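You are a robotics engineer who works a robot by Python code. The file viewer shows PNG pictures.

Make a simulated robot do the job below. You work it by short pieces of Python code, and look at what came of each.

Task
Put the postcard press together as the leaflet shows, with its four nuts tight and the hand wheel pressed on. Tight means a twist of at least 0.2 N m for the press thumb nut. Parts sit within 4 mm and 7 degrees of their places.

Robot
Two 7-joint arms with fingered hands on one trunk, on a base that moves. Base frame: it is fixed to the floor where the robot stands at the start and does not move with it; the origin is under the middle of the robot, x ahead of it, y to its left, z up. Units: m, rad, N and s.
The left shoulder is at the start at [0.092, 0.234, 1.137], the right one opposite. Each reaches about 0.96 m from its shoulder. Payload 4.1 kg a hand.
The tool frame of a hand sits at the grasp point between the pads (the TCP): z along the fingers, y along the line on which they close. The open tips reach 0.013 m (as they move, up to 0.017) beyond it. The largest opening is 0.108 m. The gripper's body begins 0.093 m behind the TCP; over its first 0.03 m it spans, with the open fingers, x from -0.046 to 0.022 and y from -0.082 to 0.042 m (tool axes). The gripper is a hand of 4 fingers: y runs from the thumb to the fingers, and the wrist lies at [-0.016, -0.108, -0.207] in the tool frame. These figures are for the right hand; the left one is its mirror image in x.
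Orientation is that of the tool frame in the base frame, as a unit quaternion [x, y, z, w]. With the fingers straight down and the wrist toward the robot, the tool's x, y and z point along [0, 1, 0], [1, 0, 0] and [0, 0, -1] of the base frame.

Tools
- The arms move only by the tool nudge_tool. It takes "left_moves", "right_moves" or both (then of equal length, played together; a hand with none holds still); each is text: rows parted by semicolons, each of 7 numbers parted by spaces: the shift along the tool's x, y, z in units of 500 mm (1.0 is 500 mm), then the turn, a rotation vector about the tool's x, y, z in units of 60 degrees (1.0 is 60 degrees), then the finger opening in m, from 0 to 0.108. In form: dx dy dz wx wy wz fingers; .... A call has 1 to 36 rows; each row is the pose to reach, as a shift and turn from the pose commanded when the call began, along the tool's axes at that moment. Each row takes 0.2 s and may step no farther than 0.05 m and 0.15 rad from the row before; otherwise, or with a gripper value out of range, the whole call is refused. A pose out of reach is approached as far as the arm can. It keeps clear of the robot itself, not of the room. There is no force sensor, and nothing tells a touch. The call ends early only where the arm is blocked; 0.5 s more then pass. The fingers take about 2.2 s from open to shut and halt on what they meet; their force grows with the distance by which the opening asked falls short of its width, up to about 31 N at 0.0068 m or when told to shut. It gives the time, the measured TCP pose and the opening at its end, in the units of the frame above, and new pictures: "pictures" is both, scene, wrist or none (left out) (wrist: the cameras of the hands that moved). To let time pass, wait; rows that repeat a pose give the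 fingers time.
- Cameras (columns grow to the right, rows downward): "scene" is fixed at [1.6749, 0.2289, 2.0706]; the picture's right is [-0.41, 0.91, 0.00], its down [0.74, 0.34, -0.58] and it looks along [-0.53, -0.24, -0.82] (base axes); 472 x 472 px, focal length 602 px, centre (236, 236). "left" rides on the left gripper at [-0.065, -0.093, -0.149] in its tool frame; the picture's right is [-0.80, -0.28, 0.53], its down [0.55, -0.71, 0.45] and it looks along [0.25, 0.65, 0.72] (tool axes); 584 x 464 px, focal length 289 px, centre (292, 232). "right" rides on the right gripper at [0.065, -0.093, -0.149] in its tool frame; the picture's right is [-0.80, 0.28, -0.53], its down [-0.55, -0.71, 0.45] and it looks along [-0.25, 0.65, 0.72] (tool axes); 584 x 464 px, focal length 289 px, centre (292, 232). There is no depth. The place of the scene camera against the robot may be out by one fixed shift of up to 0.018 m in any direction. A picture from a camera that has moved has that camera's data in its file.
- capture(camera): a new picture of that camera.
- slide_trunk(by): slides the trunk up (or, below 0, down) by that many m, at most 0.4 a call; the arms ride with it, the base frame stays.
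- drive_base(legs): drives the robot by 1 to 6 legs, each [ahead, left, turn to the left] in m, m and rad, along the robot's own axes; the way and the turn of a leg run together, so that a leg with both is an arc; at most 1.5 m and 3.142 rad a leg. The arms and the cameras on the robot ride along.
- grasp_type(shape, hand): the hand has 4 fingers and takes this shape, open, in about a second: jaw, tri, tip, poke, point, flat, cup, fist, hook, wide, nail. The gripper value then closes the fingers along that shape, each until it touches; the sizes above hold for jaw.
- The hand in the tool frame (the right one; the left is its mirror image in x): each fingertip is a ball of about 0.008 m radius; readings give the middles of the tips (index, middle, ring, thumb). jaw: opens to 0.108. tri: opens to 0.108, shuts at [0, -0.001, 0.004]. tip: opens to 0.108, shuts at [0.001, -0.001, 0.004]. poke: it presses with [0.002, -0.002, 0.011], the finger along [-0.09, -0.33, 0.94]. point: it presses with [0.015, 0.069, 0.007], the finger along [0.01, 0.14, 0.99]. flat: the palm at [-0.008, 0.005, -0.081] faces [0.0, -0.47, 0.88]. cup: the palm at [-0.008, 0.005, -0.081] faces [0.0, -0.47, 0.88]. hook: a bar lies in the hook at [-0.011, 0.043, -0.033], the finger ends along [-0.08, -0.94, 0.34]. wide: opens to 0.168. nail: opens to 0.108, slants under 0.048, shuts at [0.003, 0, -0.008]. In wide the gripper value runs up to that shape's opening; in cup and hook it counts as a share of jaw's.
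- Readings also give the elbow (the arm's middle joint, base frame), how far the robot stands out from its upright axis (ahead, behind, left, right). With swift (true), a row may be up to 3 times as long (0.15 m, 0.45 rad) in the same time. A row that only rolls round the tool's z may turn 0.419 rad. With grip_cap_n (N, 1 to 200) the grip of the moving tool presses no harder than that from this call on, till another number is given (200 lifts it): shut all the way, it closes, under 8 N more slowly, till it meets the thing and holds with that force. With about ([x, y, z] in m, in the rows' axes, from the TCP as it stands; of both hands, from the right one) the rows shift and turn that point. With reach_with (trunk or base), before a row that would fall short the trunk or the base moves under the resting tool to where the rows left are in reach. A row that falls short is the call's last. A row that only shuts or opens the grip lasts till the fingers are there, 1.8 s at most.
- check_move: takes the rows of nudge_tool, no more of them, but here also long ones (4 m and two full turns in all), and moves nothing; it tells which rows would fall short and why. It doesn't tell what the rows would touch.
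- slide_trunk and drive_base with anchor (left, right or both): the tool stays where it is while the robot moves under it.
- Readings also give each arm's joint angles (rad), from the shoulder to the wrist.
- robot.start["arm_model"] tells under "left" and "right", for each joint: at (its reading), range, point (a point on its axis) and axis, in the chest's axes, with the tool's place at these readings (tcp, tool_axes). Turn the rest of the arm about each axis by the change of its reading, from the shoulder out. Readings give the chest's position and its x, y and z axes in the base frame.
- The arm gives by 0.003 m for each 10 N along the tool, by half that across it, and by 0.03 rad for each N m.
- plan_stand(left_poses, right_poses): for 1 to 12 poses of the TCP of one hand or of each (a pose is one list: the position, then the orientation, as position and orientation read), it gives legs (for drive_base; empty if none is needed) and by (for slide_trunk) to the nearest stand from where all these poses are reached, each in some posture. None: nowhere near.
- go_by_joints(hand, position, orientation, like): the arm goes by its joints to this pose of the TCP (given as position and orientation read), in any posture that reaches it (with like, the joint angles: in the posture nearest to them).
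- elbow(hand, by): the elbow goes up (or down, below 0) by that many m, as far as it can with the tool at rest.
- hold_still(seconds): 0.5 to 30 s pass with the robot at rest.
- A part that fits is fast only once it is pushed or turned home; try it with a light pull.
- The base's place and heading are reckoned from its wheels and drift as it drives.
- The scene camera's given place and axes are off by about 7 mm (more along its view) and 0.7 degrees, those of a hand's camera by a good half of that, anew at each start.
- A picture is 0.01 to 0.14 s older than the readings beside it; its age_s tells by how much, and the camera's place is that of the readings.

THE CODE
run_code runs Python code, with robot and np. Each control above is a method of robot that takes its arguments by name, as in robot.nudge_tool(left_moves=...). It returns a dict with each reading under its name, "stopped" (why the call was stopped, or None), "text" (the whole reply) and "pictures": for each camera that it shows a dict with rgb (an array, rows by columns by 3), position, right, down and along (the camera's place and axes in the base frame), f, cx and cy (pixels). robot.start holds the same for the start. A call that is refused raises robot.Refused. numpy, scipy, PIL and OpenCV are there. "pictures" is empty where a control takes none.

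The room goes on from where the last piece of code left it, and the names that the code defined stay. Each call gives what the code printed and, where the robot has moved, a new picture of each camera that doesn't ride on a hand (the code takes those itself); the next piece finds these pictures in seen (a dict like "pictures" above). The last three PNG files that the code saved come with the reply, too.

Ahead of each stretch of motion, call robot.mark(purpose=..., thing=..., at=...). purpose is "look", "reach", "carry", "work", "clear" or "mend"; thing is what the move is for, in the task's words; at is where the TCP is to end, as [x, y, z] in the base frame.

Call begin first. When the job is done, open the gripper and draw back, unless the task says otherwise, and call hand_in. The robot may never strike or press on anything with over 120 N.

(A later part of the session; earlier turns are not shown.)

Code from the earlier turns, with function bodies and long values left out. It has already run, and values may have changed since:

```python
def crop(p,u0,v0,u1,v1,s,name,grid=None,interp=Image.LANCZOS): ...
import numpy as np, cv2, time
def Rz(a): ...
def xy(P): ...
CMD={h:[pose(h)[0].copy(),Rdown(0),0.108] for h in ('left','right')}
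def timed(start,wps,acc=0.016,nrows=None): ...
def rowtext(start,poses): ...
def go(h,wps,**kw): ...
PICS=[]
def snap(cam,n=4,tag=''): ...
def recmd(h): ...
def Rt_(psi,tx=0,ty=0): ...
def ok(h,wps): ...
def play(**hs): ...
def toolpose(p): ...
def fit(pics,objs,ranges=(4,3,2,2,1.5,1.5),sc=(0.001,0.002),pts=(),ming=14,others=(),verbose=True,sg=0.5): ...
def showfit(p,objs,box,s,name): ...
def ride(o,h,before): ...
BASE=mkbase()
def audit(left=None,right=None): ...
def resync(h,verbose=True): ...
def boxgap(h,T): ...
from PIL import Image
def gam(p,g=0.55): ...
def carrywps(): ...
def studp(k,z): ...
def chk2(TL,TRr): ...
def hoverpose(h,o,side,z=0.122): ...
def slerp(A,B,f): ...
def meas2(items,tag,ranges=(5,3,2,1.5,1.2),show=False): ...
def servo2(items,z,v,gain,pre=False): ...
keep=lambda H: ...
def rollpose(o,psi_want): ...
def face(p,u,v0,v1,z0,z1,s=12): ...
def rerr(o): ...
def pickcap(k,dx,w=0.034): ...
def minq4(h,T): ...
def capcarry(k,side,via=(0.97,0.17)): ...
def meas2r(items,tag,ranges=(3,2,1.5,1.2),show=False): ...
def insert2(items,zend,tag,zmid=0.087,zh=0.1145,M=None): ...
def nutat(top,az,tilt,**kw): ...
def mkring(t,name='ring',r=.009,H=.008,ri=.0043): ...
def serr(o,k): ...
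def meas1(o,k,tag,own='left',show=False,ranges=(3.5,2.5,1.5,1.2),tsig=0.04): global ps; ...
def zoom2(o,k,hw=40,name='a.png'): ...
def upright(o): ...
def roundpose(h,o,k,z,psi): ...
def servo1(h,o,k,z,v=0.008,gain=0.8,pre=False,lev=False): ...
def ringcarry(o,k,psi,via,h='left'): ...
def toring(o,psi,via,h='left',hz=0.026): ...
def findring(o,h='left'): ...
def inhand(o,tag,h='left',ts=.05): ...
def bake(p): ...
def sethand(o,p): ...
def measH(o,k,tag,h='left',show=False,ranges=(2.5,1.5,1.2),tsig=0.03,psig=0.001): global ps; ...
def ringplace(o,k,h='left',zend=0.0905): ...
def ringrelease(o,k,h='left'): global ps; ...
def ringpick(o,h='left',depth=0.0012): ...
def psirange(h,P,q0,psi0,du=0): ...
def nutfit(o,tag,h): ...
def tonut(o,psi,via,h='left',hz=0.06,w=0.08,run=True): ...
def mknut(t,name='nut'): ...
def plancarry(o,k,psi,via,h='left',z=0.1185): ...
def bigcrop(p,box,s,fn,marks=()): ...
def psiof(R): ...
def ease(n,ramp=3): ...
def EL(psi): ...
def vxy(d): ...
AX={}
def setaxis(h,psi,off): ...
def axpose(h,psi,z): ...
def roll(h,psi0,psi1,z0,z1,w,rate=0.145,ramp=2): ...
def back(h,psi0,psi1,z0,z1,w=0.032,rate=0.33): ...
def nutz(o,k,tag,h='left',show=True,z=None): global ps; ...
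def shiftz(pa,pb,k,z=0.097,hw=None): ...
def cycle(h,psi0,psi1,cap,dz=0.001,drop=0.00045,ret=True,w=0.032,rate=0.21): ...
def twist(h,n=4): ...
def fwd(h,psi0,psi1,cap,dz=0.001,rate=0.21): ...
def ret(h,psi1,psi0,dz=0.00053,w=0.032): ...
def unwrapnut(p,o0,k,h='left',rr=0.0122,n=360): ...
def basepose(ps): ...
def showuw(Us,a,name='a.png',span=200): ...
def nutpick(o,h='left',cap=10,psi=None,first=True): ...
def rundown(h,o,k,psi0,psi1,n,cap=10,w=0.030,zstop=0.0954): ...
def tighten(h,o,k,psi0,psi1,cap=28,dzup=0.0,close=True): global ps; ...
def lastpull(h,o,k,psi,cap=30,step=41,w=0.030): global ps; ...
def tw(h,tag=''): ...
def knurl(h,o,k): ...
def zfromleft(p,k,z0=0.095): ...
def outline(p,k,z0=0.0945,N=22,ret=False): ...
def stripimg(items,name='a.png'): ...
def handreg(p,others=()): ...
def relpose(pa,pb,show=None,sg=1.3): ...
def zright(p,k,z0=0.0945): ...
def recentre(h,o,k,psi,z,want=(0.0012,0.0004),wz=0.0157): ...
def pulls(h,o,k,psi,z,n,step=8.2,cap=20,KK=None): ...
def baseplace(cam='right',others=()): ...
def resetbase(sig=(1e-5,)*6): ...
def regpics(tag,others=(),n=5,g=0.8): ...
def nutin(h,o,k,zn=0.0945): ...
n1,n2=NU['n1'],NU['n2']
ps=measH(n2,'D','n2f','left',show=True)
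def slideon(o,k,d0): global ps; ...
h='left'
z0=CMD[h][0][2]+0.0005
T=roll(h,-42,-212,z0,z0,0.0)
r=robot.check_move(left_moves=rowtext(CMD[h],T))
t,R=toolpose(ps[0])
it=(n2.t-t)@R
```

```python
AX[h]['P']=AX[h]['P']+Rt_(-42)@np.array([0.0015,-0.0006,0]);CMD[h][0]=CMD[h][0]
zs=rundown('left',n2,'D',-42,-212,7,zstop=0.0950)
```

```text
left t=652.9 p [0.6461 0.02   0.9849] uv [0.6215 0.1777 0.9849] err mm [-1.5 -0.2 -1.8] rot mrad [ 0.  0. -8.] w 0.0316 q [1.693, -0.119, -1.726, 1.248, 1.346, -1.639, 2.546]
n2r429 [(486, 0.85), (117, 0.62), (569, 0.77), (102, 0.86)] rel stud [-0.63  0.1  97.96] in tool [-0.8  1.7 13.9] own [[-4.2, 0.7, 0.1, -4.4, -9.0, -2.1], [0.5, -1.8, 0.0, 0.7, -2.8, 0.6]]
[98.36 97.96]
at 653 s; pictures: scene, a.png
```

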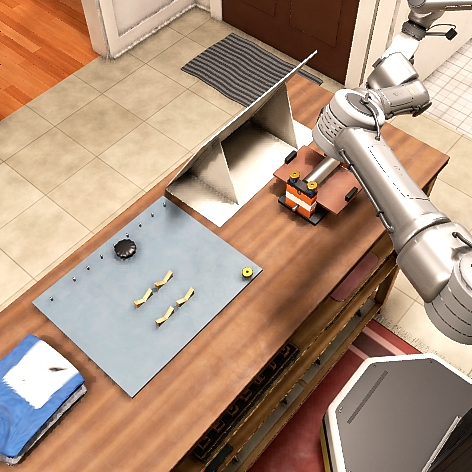

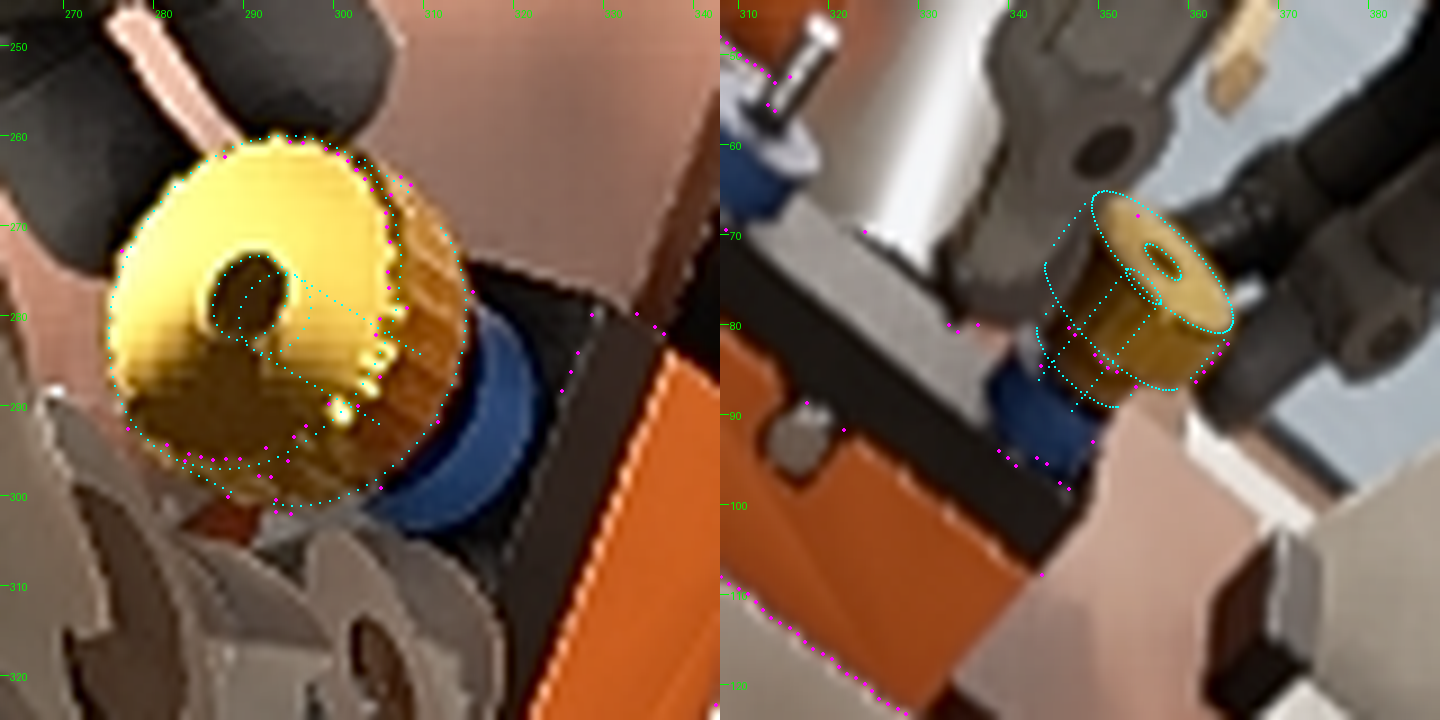

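```python
def rundown(h,o,k,psi0,psi1,n,cap=10,w=0.030,zstop=0.0950):
    zs=[serr(o,k)[0][2]]
    for i in range(n):
        cycle(h,psi0,psi1,cap,w=w);nutz(o,k,o.name+'r%d'%len(PICS),h,show=(i==n-1),z=zs[-1]-0.00047);zs.append(serr(o,k)[0][2])
        t,R=toolpose(ps[h=='right']);it=(o.t-t)@R
        if np.abs(it[:2]).max()>0.0035 or abs(it[2]-0.015)>0.003 or (len(zs)>2 and zs[-3]-zs[-1]<0.0004) or zs[-1]<zstop: break
    zoom2(o,k);print((np.array(zs)*1000).round(2));return zs
AX[h]['P']=AX[h]['P']+Rt_(-42)@np.array([-0.0005,0.0006,0])
zs=rundown('left',n2,'D',-42,-212,6)
```

```text
left t=660.5 p [0.6457 0.0178 0.9866] uv [0.6216 0.1755 0.9866] err mm [-1.8 -1.6  0.3] rot mrad [ 1.2 -3.8 -3.6] w 0.0316 q [1.705, -0.122, -1.735, 1.234, 1.365, -1.634, 2.536]
n2r431 [(488, 0.88), (91, 0.66), (574, 0.79), (93, 0.9)] rel stud [-0.54  0.28 97.65] in tool [ 0.9 -0.2 15.6] own [[-3.6, 1.0, -1.6, -2.7, -7.3, -1.3], [0.6, -1.0, -0.8, 0.8, -4.0, 2.0]]
left t=668.2 p [0.6453 0.0181 0.9863] uv [0.6212 0.1757 0.9863] err mm [-2.2 -1.3  0.5] rot mrad [ 2.5 -1.3 -8. ] w 0.0292 q [1.689, -0.115, -1.717, 1.248, 1.342, -1.646, 2.538]
n2r433 [(486, 0.88), (96, 0.58), (578, 0.79), (97, 0.88)] rel stud [-0.63  0.15 97.15] in tool [ 0.   0.4 14.6] own [[-3.7, 0.4, -0.8, -2.9, -7.7, -1.7], [0.7, -1.3, -0.3, 1.3, -3.4, 1.7]]
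left t=676.1 p [0.6443 0.015  0.9873] uv [0.621  0.1724 0.9873] err mm [-3.2 -4.4  1.9] rot mrad [ 1.9  0.6 -6.1] w 0.031 q [1.74, -0.106, -1.74, 1.258, 1.398, -1.618, 2.543]
n2r435 [(486, 0.86), (84, 0.69), (579, 0.78), (74, 0.96)] rel stud [-0.17  0.19 96.43] in tool [ 2.2 -0.2 16.6] own [[-5.1, 1.0, -0.3, -4.8, -6.8, -1.4], [0.6, -1.5, -0.9, 3.7, -2.7, -0.1]]
left t=684.2 p [0.6452 0.017  0.9829] uv [0.6214 0.1746 0.9829] err mm [-2.3 -2.4 -2. ] rot mrad [ 1.9  0.6 -6.1] w 0.0309 q [1.703, -0.113, -1.723, 1.248, 1.356, -1.639, 2.539]
n2r437 [(473, 0.86), (101, 0.62), (561, 0.8), (88, 0.88)] rel stud [-0.59  0.25 96.25] in tool [ 0.4  0.7 13.8] own [[-3.1, 1.4, -1.7, -3.7, -8.9, -2.1], [-0.3, -2.6, -0.6, 0.7, -3.2, -0.1]]
left t=691.7 p [0.6475 0.0172 0.9849] uv [0.6235 0.1754 0.9849] err mm [ 0.  -2.2  0.4] rot mrad [ 1.9  0.6 -6.1] w 0.031 q [1.747, -0.096, -1.726, 1.278, 1.398, -1.632, 2.546]
n2r439 [(488, 0.87), (89, 0.72), (571, 0.8), (84, 0.89)] rel stud [-0.48  0.32 95.74] in tool [-0.3 -0.8 15.8] own [[-3.7, 0.1, -1.0, -3.4, -4.8, -2.4], [-0.4, -2.9, -0.6, -0.7, -3.0, 0.4]]
left t=700.0 p [0.6451 0.0174 0.9851] uv [0.6212 0.175  0.9851] err mm [-2.4 -2.   1.1] rot mrad [ 0.   0.  -9.9] w 0.0309 q [1.773, -0.103, -1.754, 1.272, 1.429, -1.604, 2.546]
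n2r441 [(483, 0.87), (89, 0.7), (568, 0.81), (84, 0.85)] rel stud [-0.51  0.31 95.31] in tool [ 0.7 -0.2 15.4] own [[-3.5, 0.7, 0.1, -4.0, -7.8, -2.6], [-0.0, -2.8, -0.5, 1.2, -3.1, -0.4]]
[97.96 97.65 97.15 96.43 96.25 95.74 95.31]
at 700 s; pictures: scene, a.png
```

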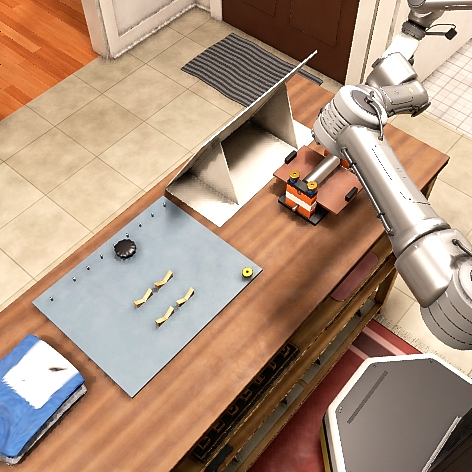

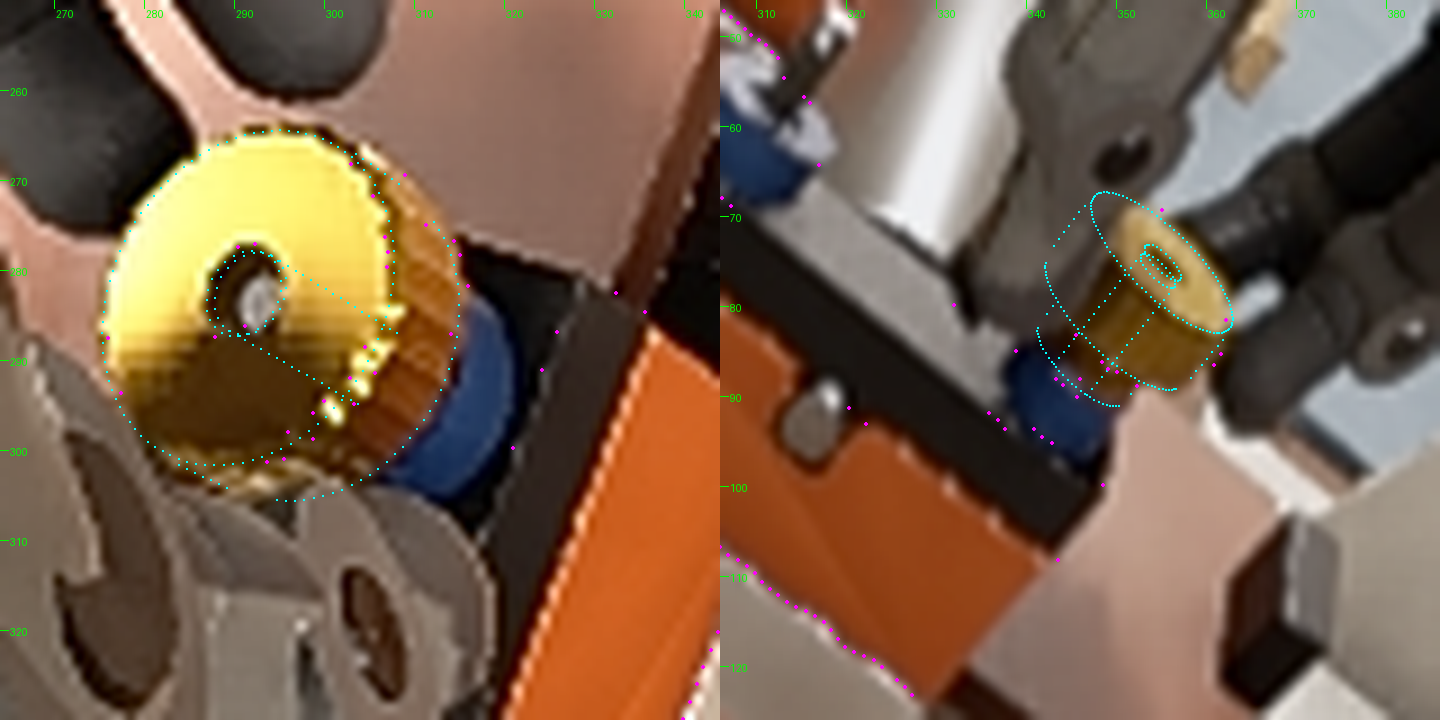

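```python
h='left';zD=CMD[h][0][2]+0.0005;AX[h]['off']=np.array([0.0015,0.0009,0])
play(left=[axpose(h,-42,zD)+(0.030,)]+[axpose(h,-42,zD)+(0.0,)]*2+roll(h,-42,-125,zD,zD,0.0,rate=0.07,ramp=2),grip_cap_n=20);tw(h,'-125')
psi,KK=pulls(h,n2,'D',-125,zD,2,cap=20,KK=[knurl(h,n2,'D')])
```

```text
left t=705.9 p [0.6448 0.0175 0.9847] uv [0.6208 0.175  0.9847] err mm [-2.1 -1.9  0.2] rot mrad [  1.8  -0.8 -10.7] w 0.0178 q [1.705, 0.281, -1.854, 1.714, 0.82, -0.819, 1.613]
   -125 twist mrad [-1.9  2.  -9.3] pos [-0.3 -0.9  0.9] tips [[-9.6, 14.9, 5.1], [10.3, 15.1, 3.6], [-1.0, -16.6, 2.3]]
left t=707.0 p [0.6449 0.0176 0.9846] uv [0.6209 0.1751 0.9846] err mm [-2.2 -1.6  0.1] rot mrad [ 1.8 -1.  -6.2] w 0.0176 q [1.707, 0.302, -1.868, 1.705, 0.834, -0.705, 1.48]
   -133 twist mrad [ 3.6  2.4 -4.2] pos [-1.3 -2.4  0.3] tips [[-9.6, 14.9, 5.1], [10.3, 15.1, 3.6], [-1.0, -16.6, 2.3]]
left t=708.1 p [0.645  0.0175 0.9847] uv [0.621  0.175  0.9847] err mm [-2.3 -1.6  0.2] rot mrad [-3.4  2.2 -3. ] w 0.0177 q [1.716, 0.316, -1.888, 1.691, 0.859, -0.586, 1.34]
   -141 twist mrad [-2.1  3.5 -2.7] pos [-0.8 -1.5 -1.5] tips [[-9.6, 14.9, 5.1], [10.3, 15.1, 3.6], [-1.0, -16.6, 2.3]]
at 708 s; pictures: scene, a.png, c.png
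```

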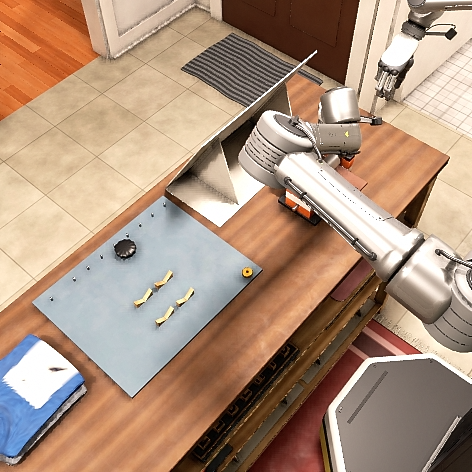

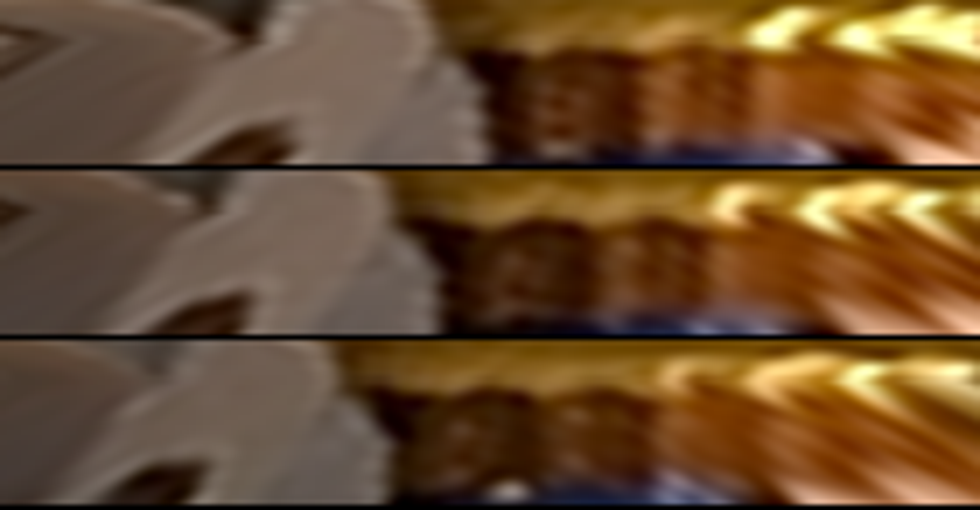

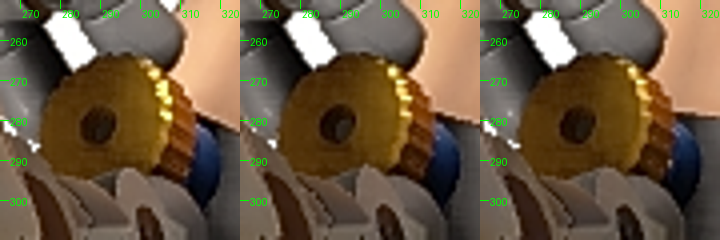

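```python
play(left=roll(h,psi,-182,zD,zD,0.0,rate=0.06,ramp=1),grip_cap_n=20);tw(h,'-182')
psi,KK=pulls(h,n2,'D',-182,zD,2,cap=20,KK=[knurl(h,n2,'D')])
```

```text
left t=711.0 p [0.6458 0.0164 0.9846] uv [0.6221 0.1742 0.9846] err mm [-2.2 -1.6  0.1] rot mrad [ 2.4 -3.2 -1.3] w 0.0179 q [2.059, 0.065, -2.508, 1.447, 1.058, 0.471, 1.023]
   -182 twist mrad [ 2.6 -1.6 -1.2] pos [-0.7 -1.4 -1.3] tips [[-8.6, 16.2, 3.8], [10.5, 16.0, 4.1], [0.6, -15.6, 2.0]]
left t=712.1 p [0.6454 0.0161 0.9842] uv [0.6218 0.1738 0.9842] err mm [-2.7 -1.7 -0.3] rot mrad [-2.8  0.6  0.9] w 0.019 q [2.019, 0.065, -2.515, 1.347, 0.867, 0.585, 1.079]
   -190 twist mrad [-0.7  1.7  1.1] pos [-1.6 -1.6 -0.3] tips [[-10.8, 15.9, 4.3], [8.8, 14.8, 3.0], [0.6, -15.6, 2.0]]
left t=713.2 p [0.6453 0.016  0.9841] uv [0.6217 0.1737 0.9841] err mm [-3.  -1.6 -0.4] rot mrad [ 0.2 -4.5  1.3] w 0.0191 q [1.965, 0.061, -2.508, 1.222, 0.681, 0.712, 1.129]
   -198 twist mrad [ 1.7 -2.9  1.4] pos [-1.6 -2.5 -1.9] tips [[-10.8, 15.9, 4.3], [8.8, 14.8, 3.0], [0.6, -15.6, 2.0]]
at 713 s; pictures: scene, a.png, c.png
```

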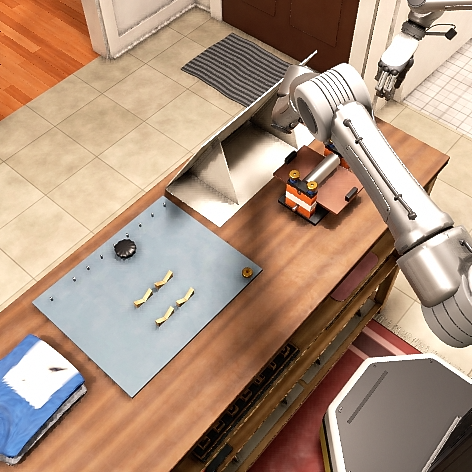

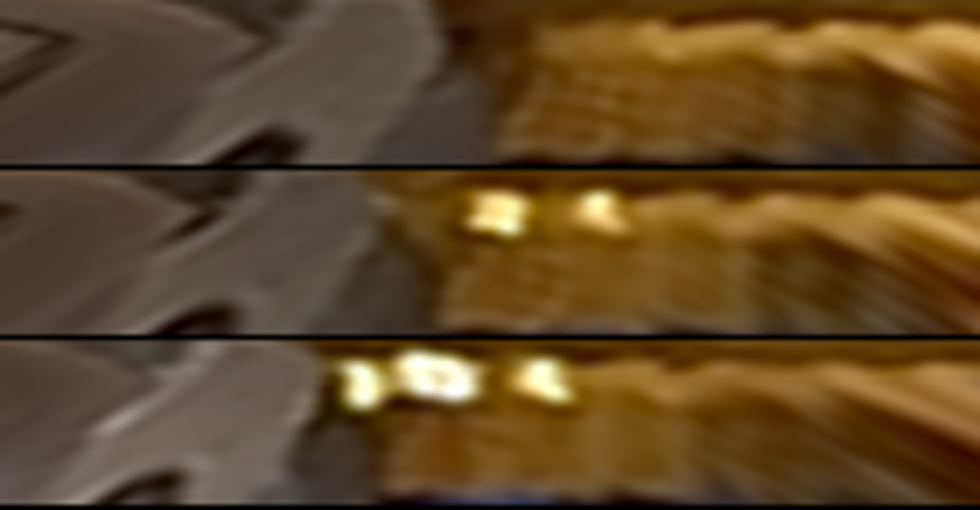

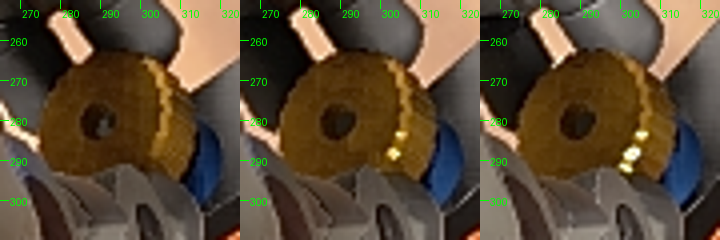

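```python
play(left=[axpose(h,psi,zD)+(0.030,)]);print(relpose(KK[-1][2],gam(snap(h,6,'lDo'),0.8)))
play(left=roll(h,psi,-60,zD,zD,0.030,rate=0.33));tw(h,'open')
zD,p=recentre(h,n2,'D',-60,zD,want=(0.0014,0.0008));crop(p,255,240,335,320,9,'c.png',grid=10,interp=Image.BICUBIC)
```

```text
left t=714.7 p [0.6462 0.0161 0.9848] uv [0.6225 0.174  0.9848] err mm [-2.1 -1.5  0.3] rot mrad [ 1.9 -3.5 -3.2] w 0.0301 q [1.965, 0.059, -2.512, 1.22, 0.679, 0.719, 1.129]
('shift uv', array([0.88, 0.29, 0.62]), 'turn mrad', array([ 0.77, -1.27, -4.04]), 32084, 0.72)
left t=717.1 p [0.6458 0.0172 0.9858] uv [0.6219 0.1749 0.9858] err mm [-0.3 -2.3  1.3] rot mrad [ 4.   0.6 -3.2] w 0.03 q [1.852, -0.021, -1.841, 1.459, 1.354, -1.401, 2.416]
   open twist mrad [ 2.7  3.  -1.5] pos [-0.5 -1.6  1.1] tips [[-9.6, 22.8, 4.2], [9.3, 21.8, 4.6], [0.9, -22.6, 2.9]]
   nut in tool [ 0.7  1.3 16. ] (93, np.float64(0.6451612903225806)) rel stud [-0.3 -0.2 94.8]
at 717 s; pictures: scene, c.png
```

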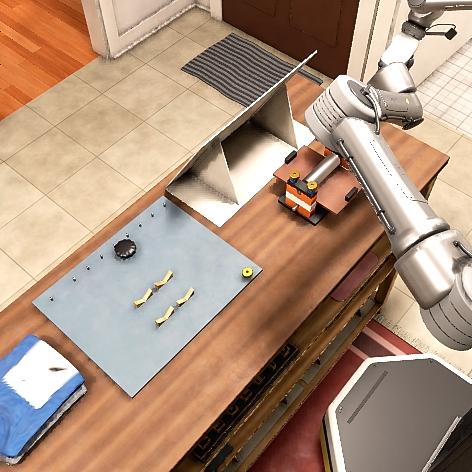

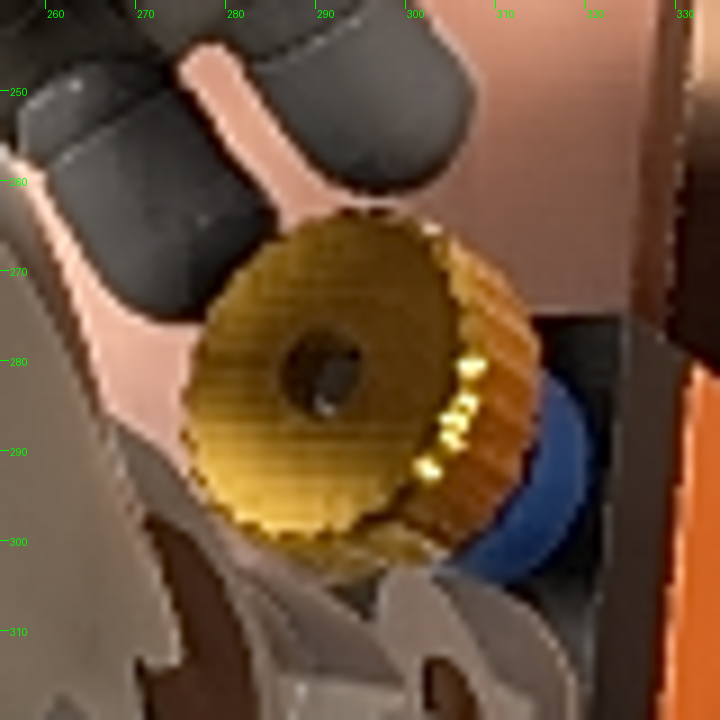

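```python
play(left=[axpose(h,-60,zD)+(0.030,)]+[axpose(h,-60,zD)+(0.0,)]*3+roll(h,-60,-66,zD,zD,0.0,rate=0.055,ramp=1),grip_cap_n=20);tw(h,'-66')
play(left=roll(h,-66,-110,zD,zD,0.0,rate=0.055,ramp=1),grip_cap_n=25);tw(h,'-110')
psi,KK=pulls(h,n2,'D',-110,zD,2,cap=25,KK=[knurl(h,n2,'D')])
```

```text
left t=719.1 p [0.6443 0.0162 0.9843] uv [0.6207 0.1736 0.9843] err mm [-1.4 -2.7  0. ] rot mrad [-1.8 -2.2 -3. ] w 0.0157 q [1.852, 0.002, -1.855, 1.499, 1.295, -1.356, 2.363]
   -66 twist mrad [-2.9 -2.7 -1.6] pos [-1.4 -2.7 -1.3] tips [[-8.9, 12.6, 4.7], [9.4, 14.4, 4.0], [1.3, -17.4, 2.3]]
left t=722.4 p [0.6456 0.0169 0.9861] uv [0.6218 0.1746 0.9861] err mm [-0.5 -2.   1.8] rot mrad [ 0.6  1.9 -2.5] w 0.0142 q [1.838, 0.199, -1.962, 1.709, 0.902, -0.892, 1.944]
   -110 twist mrad [-1.5  2.7 -3.3] pos [-1.6 -2.6  0.9] tips [[-8.4, 14.2, 3.8], [9.9, 14.3, 4.3], [0.2, -16.5, 2.5]]
left t=723.5 p [0.646  0.0164 0.9862] uv [0.6223 0.1742 0.9862] err mm [-0.2 -2.4  1.9] rot mrad [ 4.1 -5.9  1.4] w 0.0134 q [1.827, 0.229, -1.972, 1.71, 0.864, -0.792, 1.834]
   -118 twist mrad [ 3.6 -1.5  2. ] pos [-0.2 -1.5 -0.2] tips [[-8.4, 14.2, 3.8], [8.8, 14.2, 4.0], [0.4, -18.0, 2.9]]
left t=724.6 p [0.6461 0.0164 0.9862] uv [0.6224 0.1742 0.9862] err mm [-0.3 -2.3  1.9] rot mrad [4.4 4.6 3. ] w 0.0142 q [1.813, 0.258, -1.981, 1.71, 0.815, -0.689, 1.733]
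   -126 twist mrad [4.  6.4 4.4] pos [-1.8 -0.9 -0.5] tips [[-8.4, 14.2, 3.8], [8.8, 14.2, 4.0], [0.4, -18.0, 2.9]]
at 725 s; pictures: scene, a.png, c.png
```

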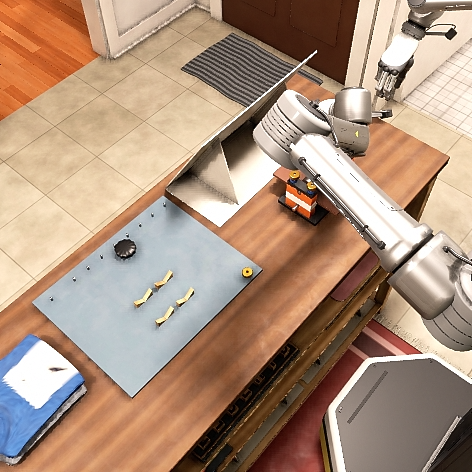

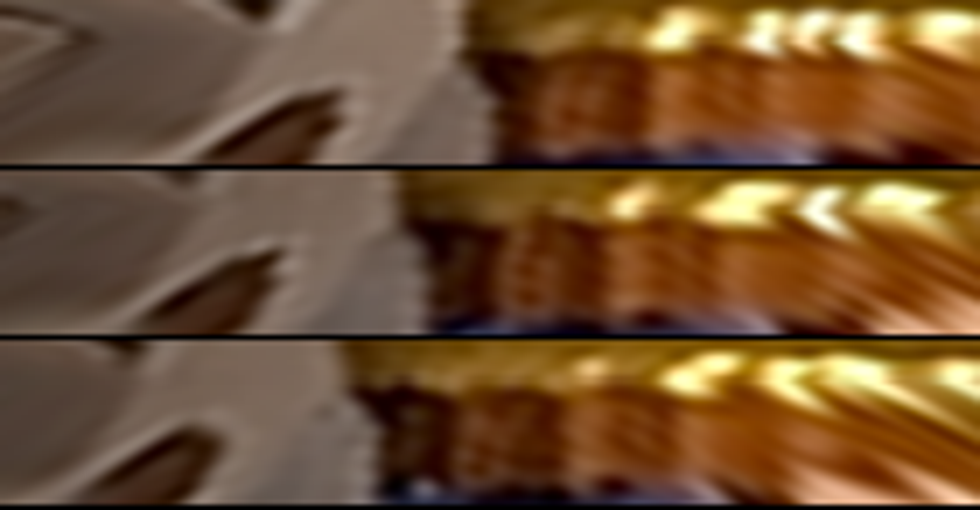

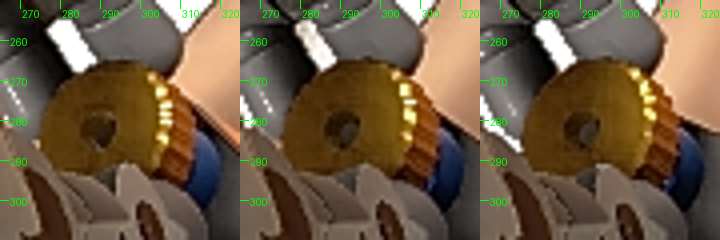

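```python
play(left=roll(h,psi,psi-24,zD,zD,0.0,rate=0.05,ramp=1),grip_cap_n=25);psi-=24;tw(h,'%.0f'%psi)
psi,KK=pulls(h,n2,'D',psi,zD,2,cap=25,KK=[knurl(h,n2,'D')])
```

```text
left t=727.0 p [0.6456 0.0149 0.9848] uv [0.6223 0.1727 0.9848] err mm [-1.2 -3.4  0.5] rot mrad [-2.8 -0.4 -2.4] w 0.0137 q [1.859, 0.274, -2.091, 1.642, 0.843, -0.288, 1.382]
   -150 twist mrad [-2.5  1.4 -3.3] pos [-0.6 -3.9 -0.7] tips [[-10.3, 14.7, 4.7], [9.6, 11.9, 3.9], [0.1, -17.8, 2.9]]
left t=728.1 p [0.6456 0.0148 0.9849] uv [0.6223 0.1726 0.9849] err mm [-1.3 -3.3  0.6] rot mrad [-2.8 -0.2  0.1] w 0.0137 q [1.901, 0.251, -2.166, 1.606, 0.885, -0.12, 1.278]
   -159 twist mrad [-2.9  1.   1.9] pos [-0.8 -2.2 -0.6] tips [[-12.0, 14.2, 3.3], [9.6, 11.9, 3.9], [0.1, -17.8, 2.9]]
left t=729.2 p [0.6459 0.014  0.9845] uv [0.6228 0.1719 0.9845] err mm [-1.2 -3.9  0.2] rot mrad [-1.4  4.3  3.1] w 0.0137 q [1.948, 0.215, -2.258, 1.559, 0.899, 0.066, 1.21]
   -167 twist mrad [0.9 4.3 4.9] pos [-0.4 -2.  -0.7] tips [[-12.1, 14.7, 4.5], [10.5, 11.8, 3.7], [-0.1, -16.1, 1.6]]
at 729 s; pictures: scene, a.png, c.png
```

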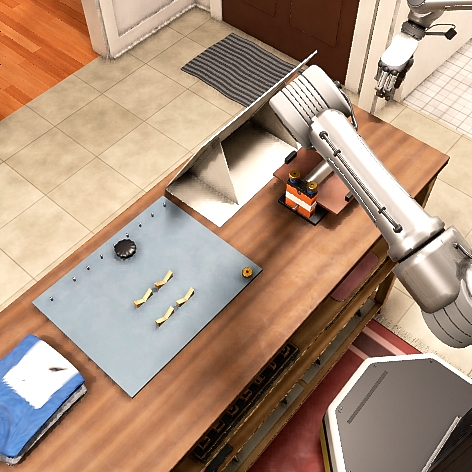

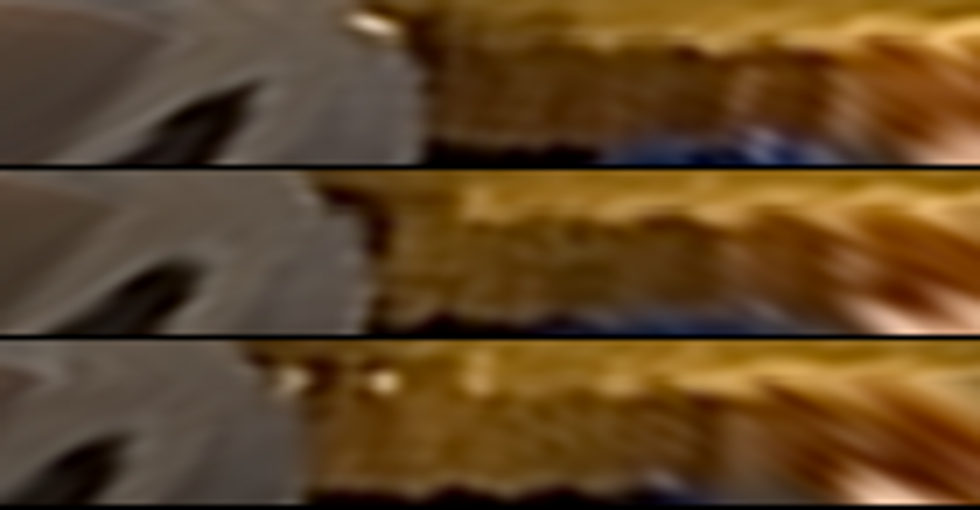

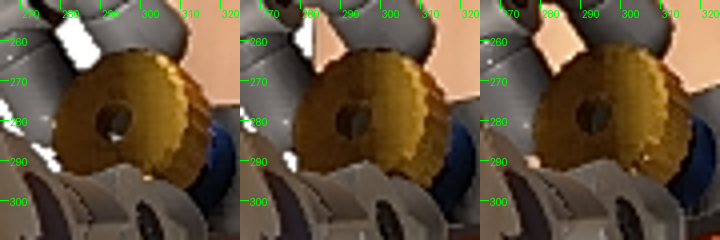

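```python
play(left=[axpose(h,psi,zD)+(0.033,)]);tw(h,'open');Ko=knurl(h,n2,'D');print(relpose(KK[-1][2],Ko[2]))
it,p=nutin(h,n2,'D',0.0948)
```

```text
left t=730.6 p [0.6452 0.0149 0.985 ] uv [0.6219 0.1726 0.985 ] err mm [-1.9 -3.   0.7] rot mrad [ 0.   2.8 -2.6] w 0.0343 q [1.953, 0.211, -2.265, 1.555, 0.901, 0.079, 1.211]
   open twist mrad [ 0.8  3.5 -3.8] pos [-0.6 -1.7  1.5] tips [[-10.0, 23.6, 3.4], [10.0, 24.5, 3.9], [2.7, -24.9, 2.8]]
('shift uv', array([-0.48,  1.62,  0.95]), 'turn mrad', array([ 0.57, -0.55, -6.61]), 25404, 0.67)
   nut in tool [ 0.1  1.1 17. ] (111, np.float64(0.6936936936936937)) rel stud [-0.   0.  94.8]
at 731 s; pictures: scene
```

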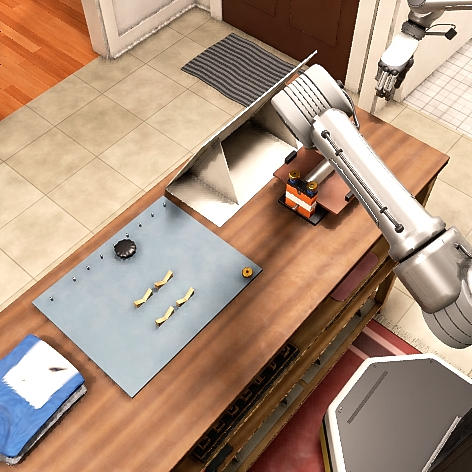

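```python
play(left=[axpose(h,psi+5,zD)+(0.031,)]+roll(h,psi+5,-95,zD,zD-0.0008,0.031,rate=0.3));zD-=0.0008;tw(h,'open')
zD,p=recentre(h,n2,'D',-95,zD,want=(0.0022,0.0010));KK=[unwrapnut(p,n2,'D')+(p,)]
play(left=[axpose(h,-95,zD)+(0.030,)]+[axpose(h,-95,zD)+(0.0,)]*3+roll(h,-95,-100,zD,zD,0.0,rate=0.05,ramp=1),grip_cap_n=20);tw(h,'-100');KK.append(knurl(h,n2,'D'))
psi,KK=pulls(h,n2,'D',-100,zD,4,cap=29,KK=KK)
```

```text
left t=732.2 p [0.6436 0.017  0.9832] uv [0.6198 0.1742 0.9832] err mm [-2.3 -2.  -0.3] rot mrad [ 8.2  0.6 -0.7] w 0.0309 q [1.822, 0.141, -1.904, 1.667, 1.016, -1.091, 2.086]
   open twist mrad [5.  0.6 0.1] pos [-3.3 -3.  -0.6] tips [[-10.2, 23.0, 4.2], [9.7, 23.1, 3.6], [1.0, -23.4, 2.7]]
   nut in tool [ 1.6 -0.9 13.2] (88, np.float64(0.6363636363636364)) rel stud [-0.9  1.  94.8]
left t=734.3 p [0.6438 0.0185 0.9845] uv [0.6196 0.1757 0.9845] err mm [-2.1 -2.3 -0.9] rot mrad [ 5.9 -1.3 -3.3] w 0.0176 q [1.819, 0.166, -1.909, 1.688, 0.972, -1.04, 2.03]
   -100 twist mrad [ 4.5 -0.5 -3.5] pos [-1.5 -2.2 -1.3] tips [[-10.8, 14.7, 3.6], [9.4, 16.0, 3.7], [1.2, -17.2, 3.5]]
left t=735.4 p [0.6443 0.0182 0.9845] uv [0.6202 0.1755 0.9845] err mm [-1.8 -2.6 -0.9] rot mrad [-2.5 -1.4 -2.3] w 0.0147 q [1.824, 0.197, -1.932, 1.71, 0.915, -0.942, 1.944]
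   -108 twist mrad [-1.8 -2.4 -1.4] pos [-0.7 -2.4 -1.2] tips [[-9.5, 14.0, 3.9], [9.8, 14.6, 4.6], [0.5, -17.1, 2.6]]
left t=736.5 p [0.6456 0.0162 0.9854] uv [0.6219 0.1739 0.9854] err mm [-0.7 -4.6 -0. ] rot mrad [-2.6 -1.2  4.2] w 0.0147 q [1.81, 0.23, -1.941, 1.719, 0.866, -0.848, 1.845]
   -116 twist mrad [-0.1  1.1  6.8] pos [ 0.2 -2.2  0.1] tips [[-9.6, 14.3, 4.0], [9.8, 14.6, 4.6], [0.5, -17.1, 2.6]]
left t=737.6 p [0.6455 0.0192 0.985 ] uv [0.6211 0.1768 0.985 ] err mm [-1.1 -1.5 -0.4] rot mrad [-0.2  4.5  4.7] w 0.0147 q [1.81, 0.258, -1.965, 1.721, 0.82, -0.733, 1.752]
   -125 twist mrad [0.9 3.6 5.2] pos [ 0.4 -1.5 -0.3] tips [[-10.6, 13.1, 4.4], [10.9, 15.1, 3.6], [-0.1, -15.5, 2.1]]
left t=738.7 p [0.6453 0.0187 0.9853] uv [0.621  0.1763 0.9853] err mm [-1.5 -2.  -0.1] rot mrad [3.7 2.6 6.4] w 0.0139 q [1.808, 0.278, -1.979, 1.709, 0.815, -0.618, 1.627]
   -133 twist mrad [ 3.4  1.9 10. ] pos [ 0.1 -2.4  0.3] tips [[-10.8, 11.8, 4.0], [10.2, 15.3, 4.3], [-0.6, -15.8, 1.9]]
at 739 s; pictures: scene, a.png, c.png
```

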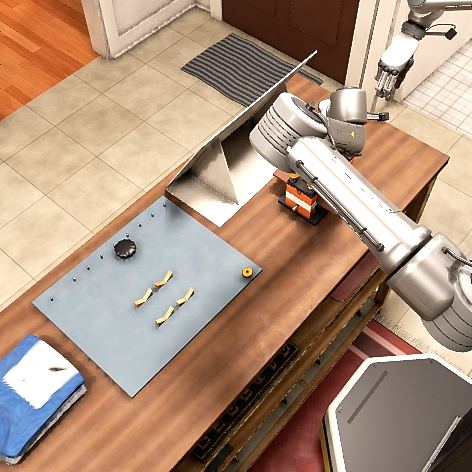

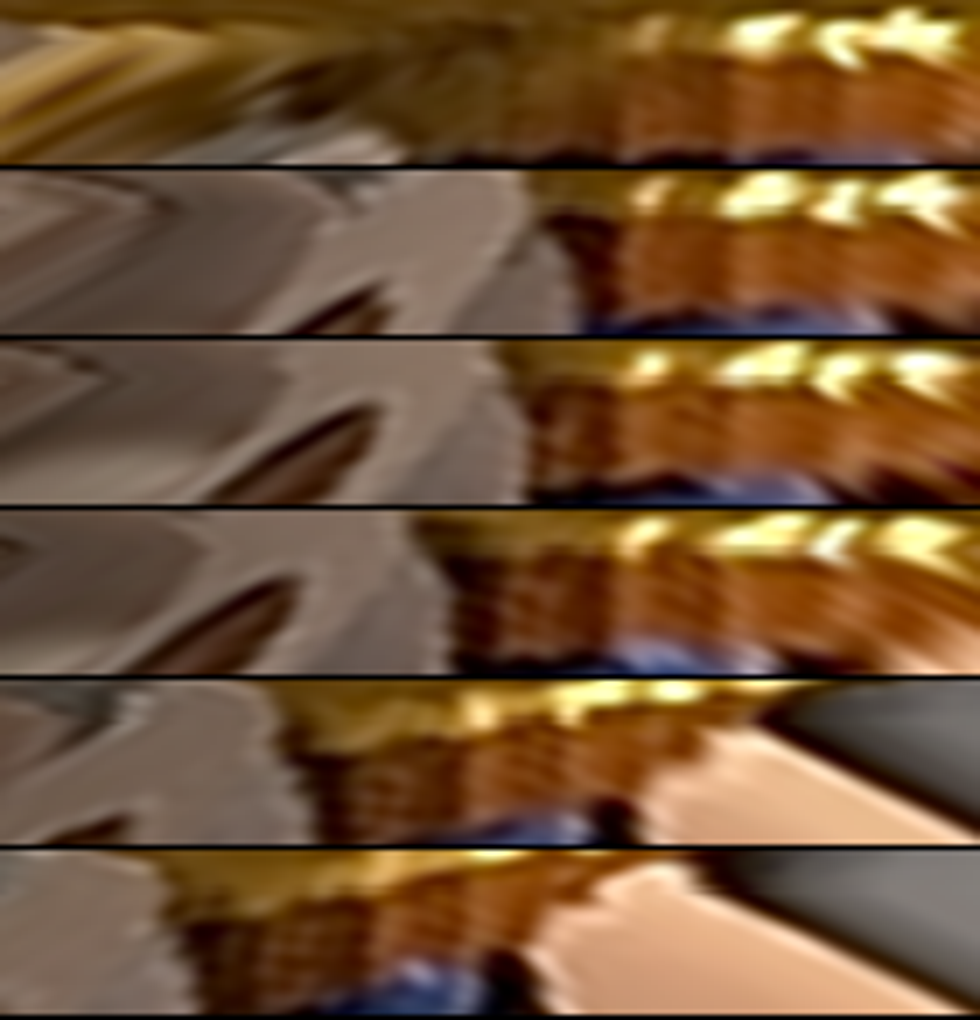

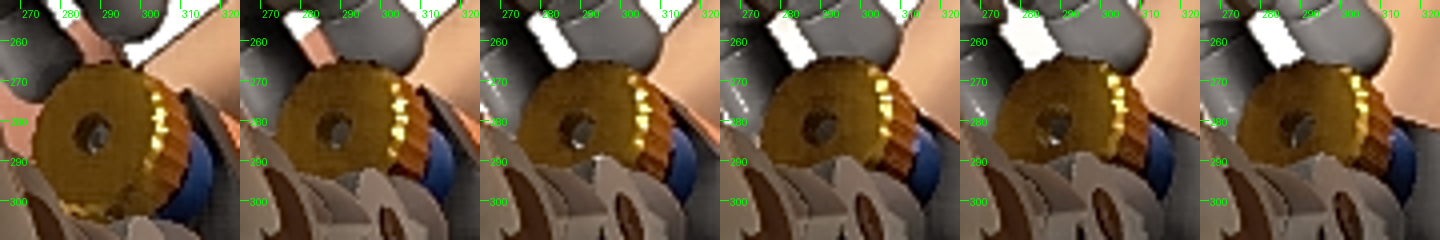

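```python
_unw=unwrapnut
def unwrapnut(p,o0,k,**kw):
    q=dict(p);q.pop('own',None);resetbase();o=mknut(studp(k,0.0948),'tmp');o.R=BASE.R.copy()
    fit([q],[BASE],ranges=(8,6,4,3,2,1.5),verbose=False,sc=(.003,.003),others=[o]);q=bake(q);return _unw(q,o,k,**kw)
KK=[unwrapnut(K[2],n2,'D')+(K[2],) for K in KK];showuw([K[0] for K in KK],KK[3][1],span=140)
```

```text
at 739 s; pictures: a.png
```

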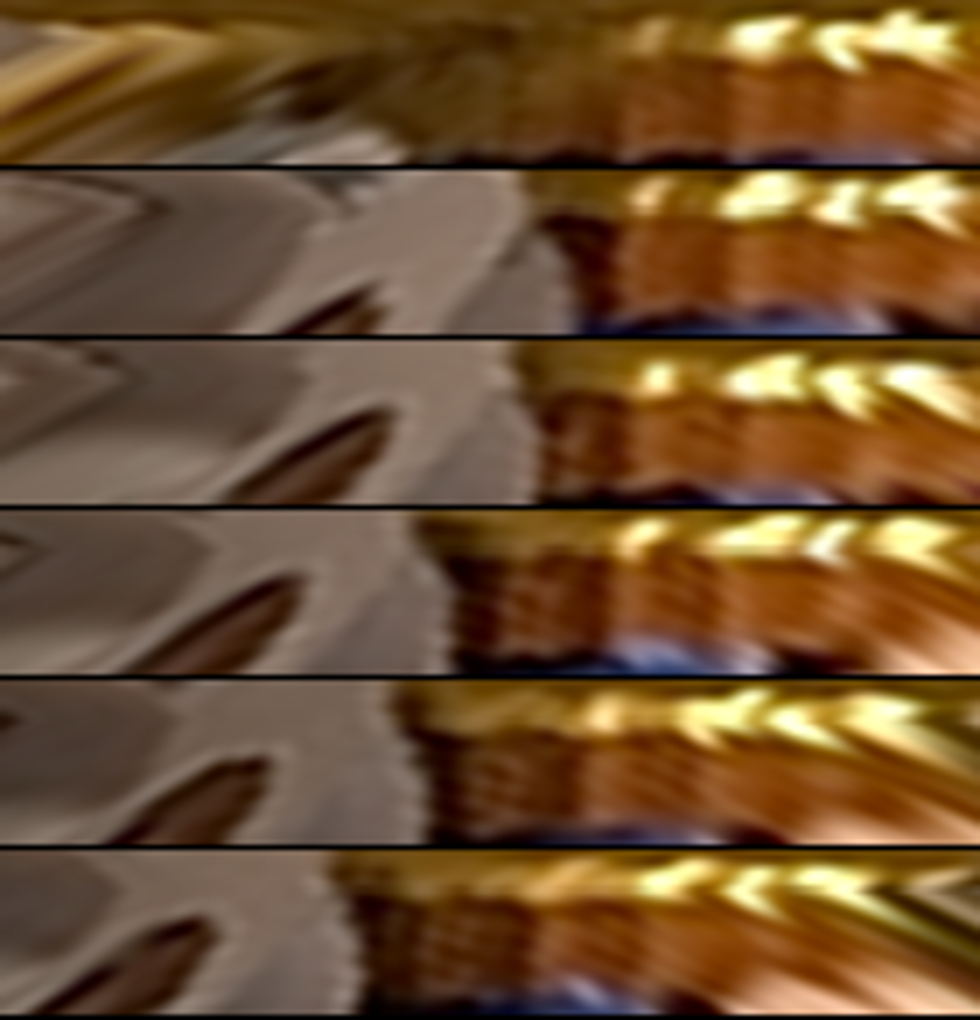

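```python
play(left=[axpose(h,psi,zD)+(0.034,)]);tw(h,'open');Ko=knurl(h,n2,'D');print(relpose(KK[-1][2],Ko[2]))
showuw([KK[-1][0],Ko[0]],Ko[1],span=140)
```

```text
left t=740.3 p [0.6453 0.0172 0.9843] uv [0.6214 0.1748 0.9843] err mm [-1.5 -3.5 -1.1] rot mrad [ 1.9  3.5 -7. ] w 0.0346 q [1.806, 0.279, -1.979, 1.707, 0.813, -0.607, 1.618]
   open twist mrad [ 0.7  5.6 -4.3] pos [-1.7 -3.   0.4] tips [[-9.2, 24.1, 4.3], [9.9, 26.1, 4.2], [2.7, -25.9, 2.9]]
('shift uv', array([-0.61, -0.5 ,  0.04]), 'turn mrad', array([ -1.09,   2.02, -12.62]), 27178, 0.52)
at 740 s; pictures: scene, a.png
```

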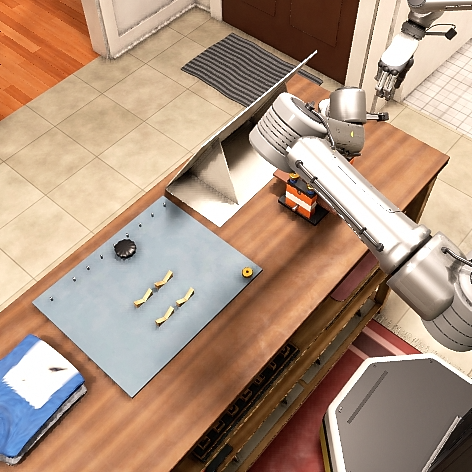

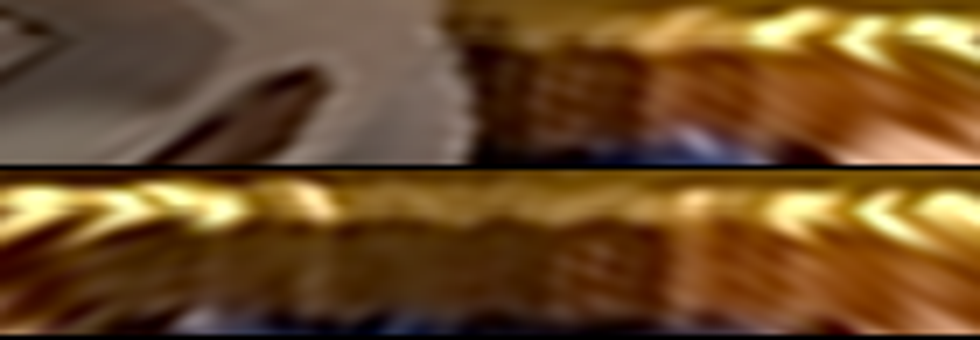

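```python
h='left';n1.t=xy([1.0113,0.2255,0.8675]);pl0=CMD[h][0].copy();Rg=Rt_(-100);ppre=n1.t+[0,0,0.06];zf=1.016
lw=[dict(p=np.array([pl0[0],pl0[1],zf]),v=0.015,r=0.012),dict(p=xy([0.90,0.215,zf]),R=slerp(CMD[h][1],Rg,0.8),r=0.06,w=0.045,v=0.045),dict(p=ppre+[0,0,0.02],R=Rg,r=0.02,w=0.05,v=0.04),dict(p=ppre,v=0.018)]
T=timed(CMD[h],lw);print(len(T),'min q4 %.2f box %.3f'%(minq4(h,T),boxgap(h,T)));audit(left=T);assert ok(h,lw)
robot.mark(purpose='reach',thing='thumb nut',at=(n1.t+[0,0,0.015]).tolist())
play(left=T);resync(h)
p=nutfit(n1,'n1a','left');showfit(p,[n1],(250,230,450,420),5,'a.png')
```

```text
14 min q4 1.72 box 0.077
left ik err 0.0001 margin 0.17 end q [ 1.16  1.15 -1.76  2.29  0.32 -1.06  1.69] leaflet gap 0.090
right ik err 0.0000 margin 0.52 end q [ 0.74  1.3  -0.78  1.4   2.09 -1.32 -1.37] leaflet gap 0.191
arm gap 0.174
14 rows; every row is in reach
left fingertips at the last pose, as now bent (base frame): [[1.016, -0.052, 0.923], [1.033, -0.06, 0.923], [1.061, -0.039, 0.987], [1.046, -0.011, 0.924]]
left t=744.1 p [ 1.0348 -0.0369  0.9283] uv [1.0123 0.2178 0.9283] err mm [-0.9 -7.7  0.8] rot mrad [  0.4   2.  -11.1] w 0.0494 q [1.497, 1.1, -2.183, 2.262, 0.213, -0.899, 1.988]
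left cam-derived minus cmd mm [ 0.7 -6.4 -0.2] mrad [-0.7  2.9 -9.1]
n1a (113, np.float64(0.7610619469026548)) [1.0119 0.2257 0.8678] in tool [-1.1 -6.5 59.5]
at 744 s; pictures: scene, a.png
```

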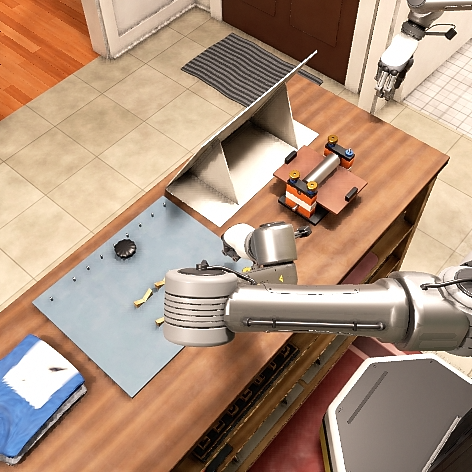

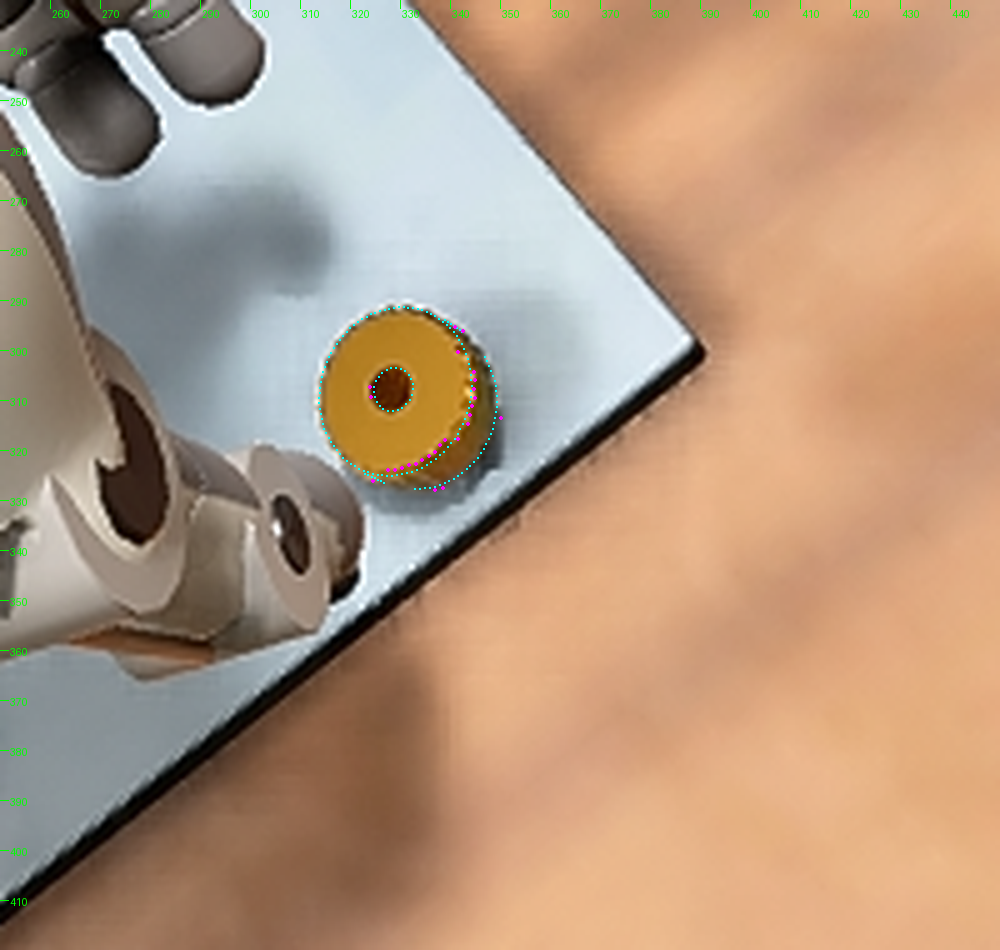

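```python
CMD[h][1]=Rz(-0.005)@CMD[h][1];CMD[h][0]=CMD[h][0]+vxy([0,-0.004,0])
NIT=np.array([0.0,0.0009,0.0143])
print(nutpick(n1,'left',10,psi=-100,first=False))
```

```text
left t=745.6 p [ 1.0357 -0.027   0.8809] uv [1.0107 0.2276 0.8809] err mm [-0.7 -0.  -1.2] rot mrad [0.4 2.  1.1] w 0.0363 q [1.4, 1.047, -2.187, 2.204, 0.115, -0.923, 2.051]
left cam-derived minus cmd mm [ 0.1 -0.5 -0.1] mrad [-1.5  2.8  1.5]
n1c (117, np.float64(0.6752136752136753)) [1.0127 0.2257 0.8685] in tool [ 1.5  1.4 13.5]
left t=747.3 p [ 1.0368 -0.0272  0.8831] uv [1.0118 0.2277 0.8831] err mm [ 0.4 -0.2  1. ] rot mrad [ 1.3  5.9 -0.9] w 0.0152 q [1.4, 1.047, -2.187, 2.206, 0.113, -0.925, 2.051]
tips [[-0.0099, 0.0147, 0.0045], [0.009, 0.0151, 0.0049], [0.0266, -0.0066, -0.0664], [0.0003, -0.0197, 0.0023]]
n1d (72, np.float64(0.6805555555555556)) [1.0118 0.2294 0.8686] in tool [ 1.1 -1.3 13.8]
True
at 747 s; pictures: scene, a.png
```

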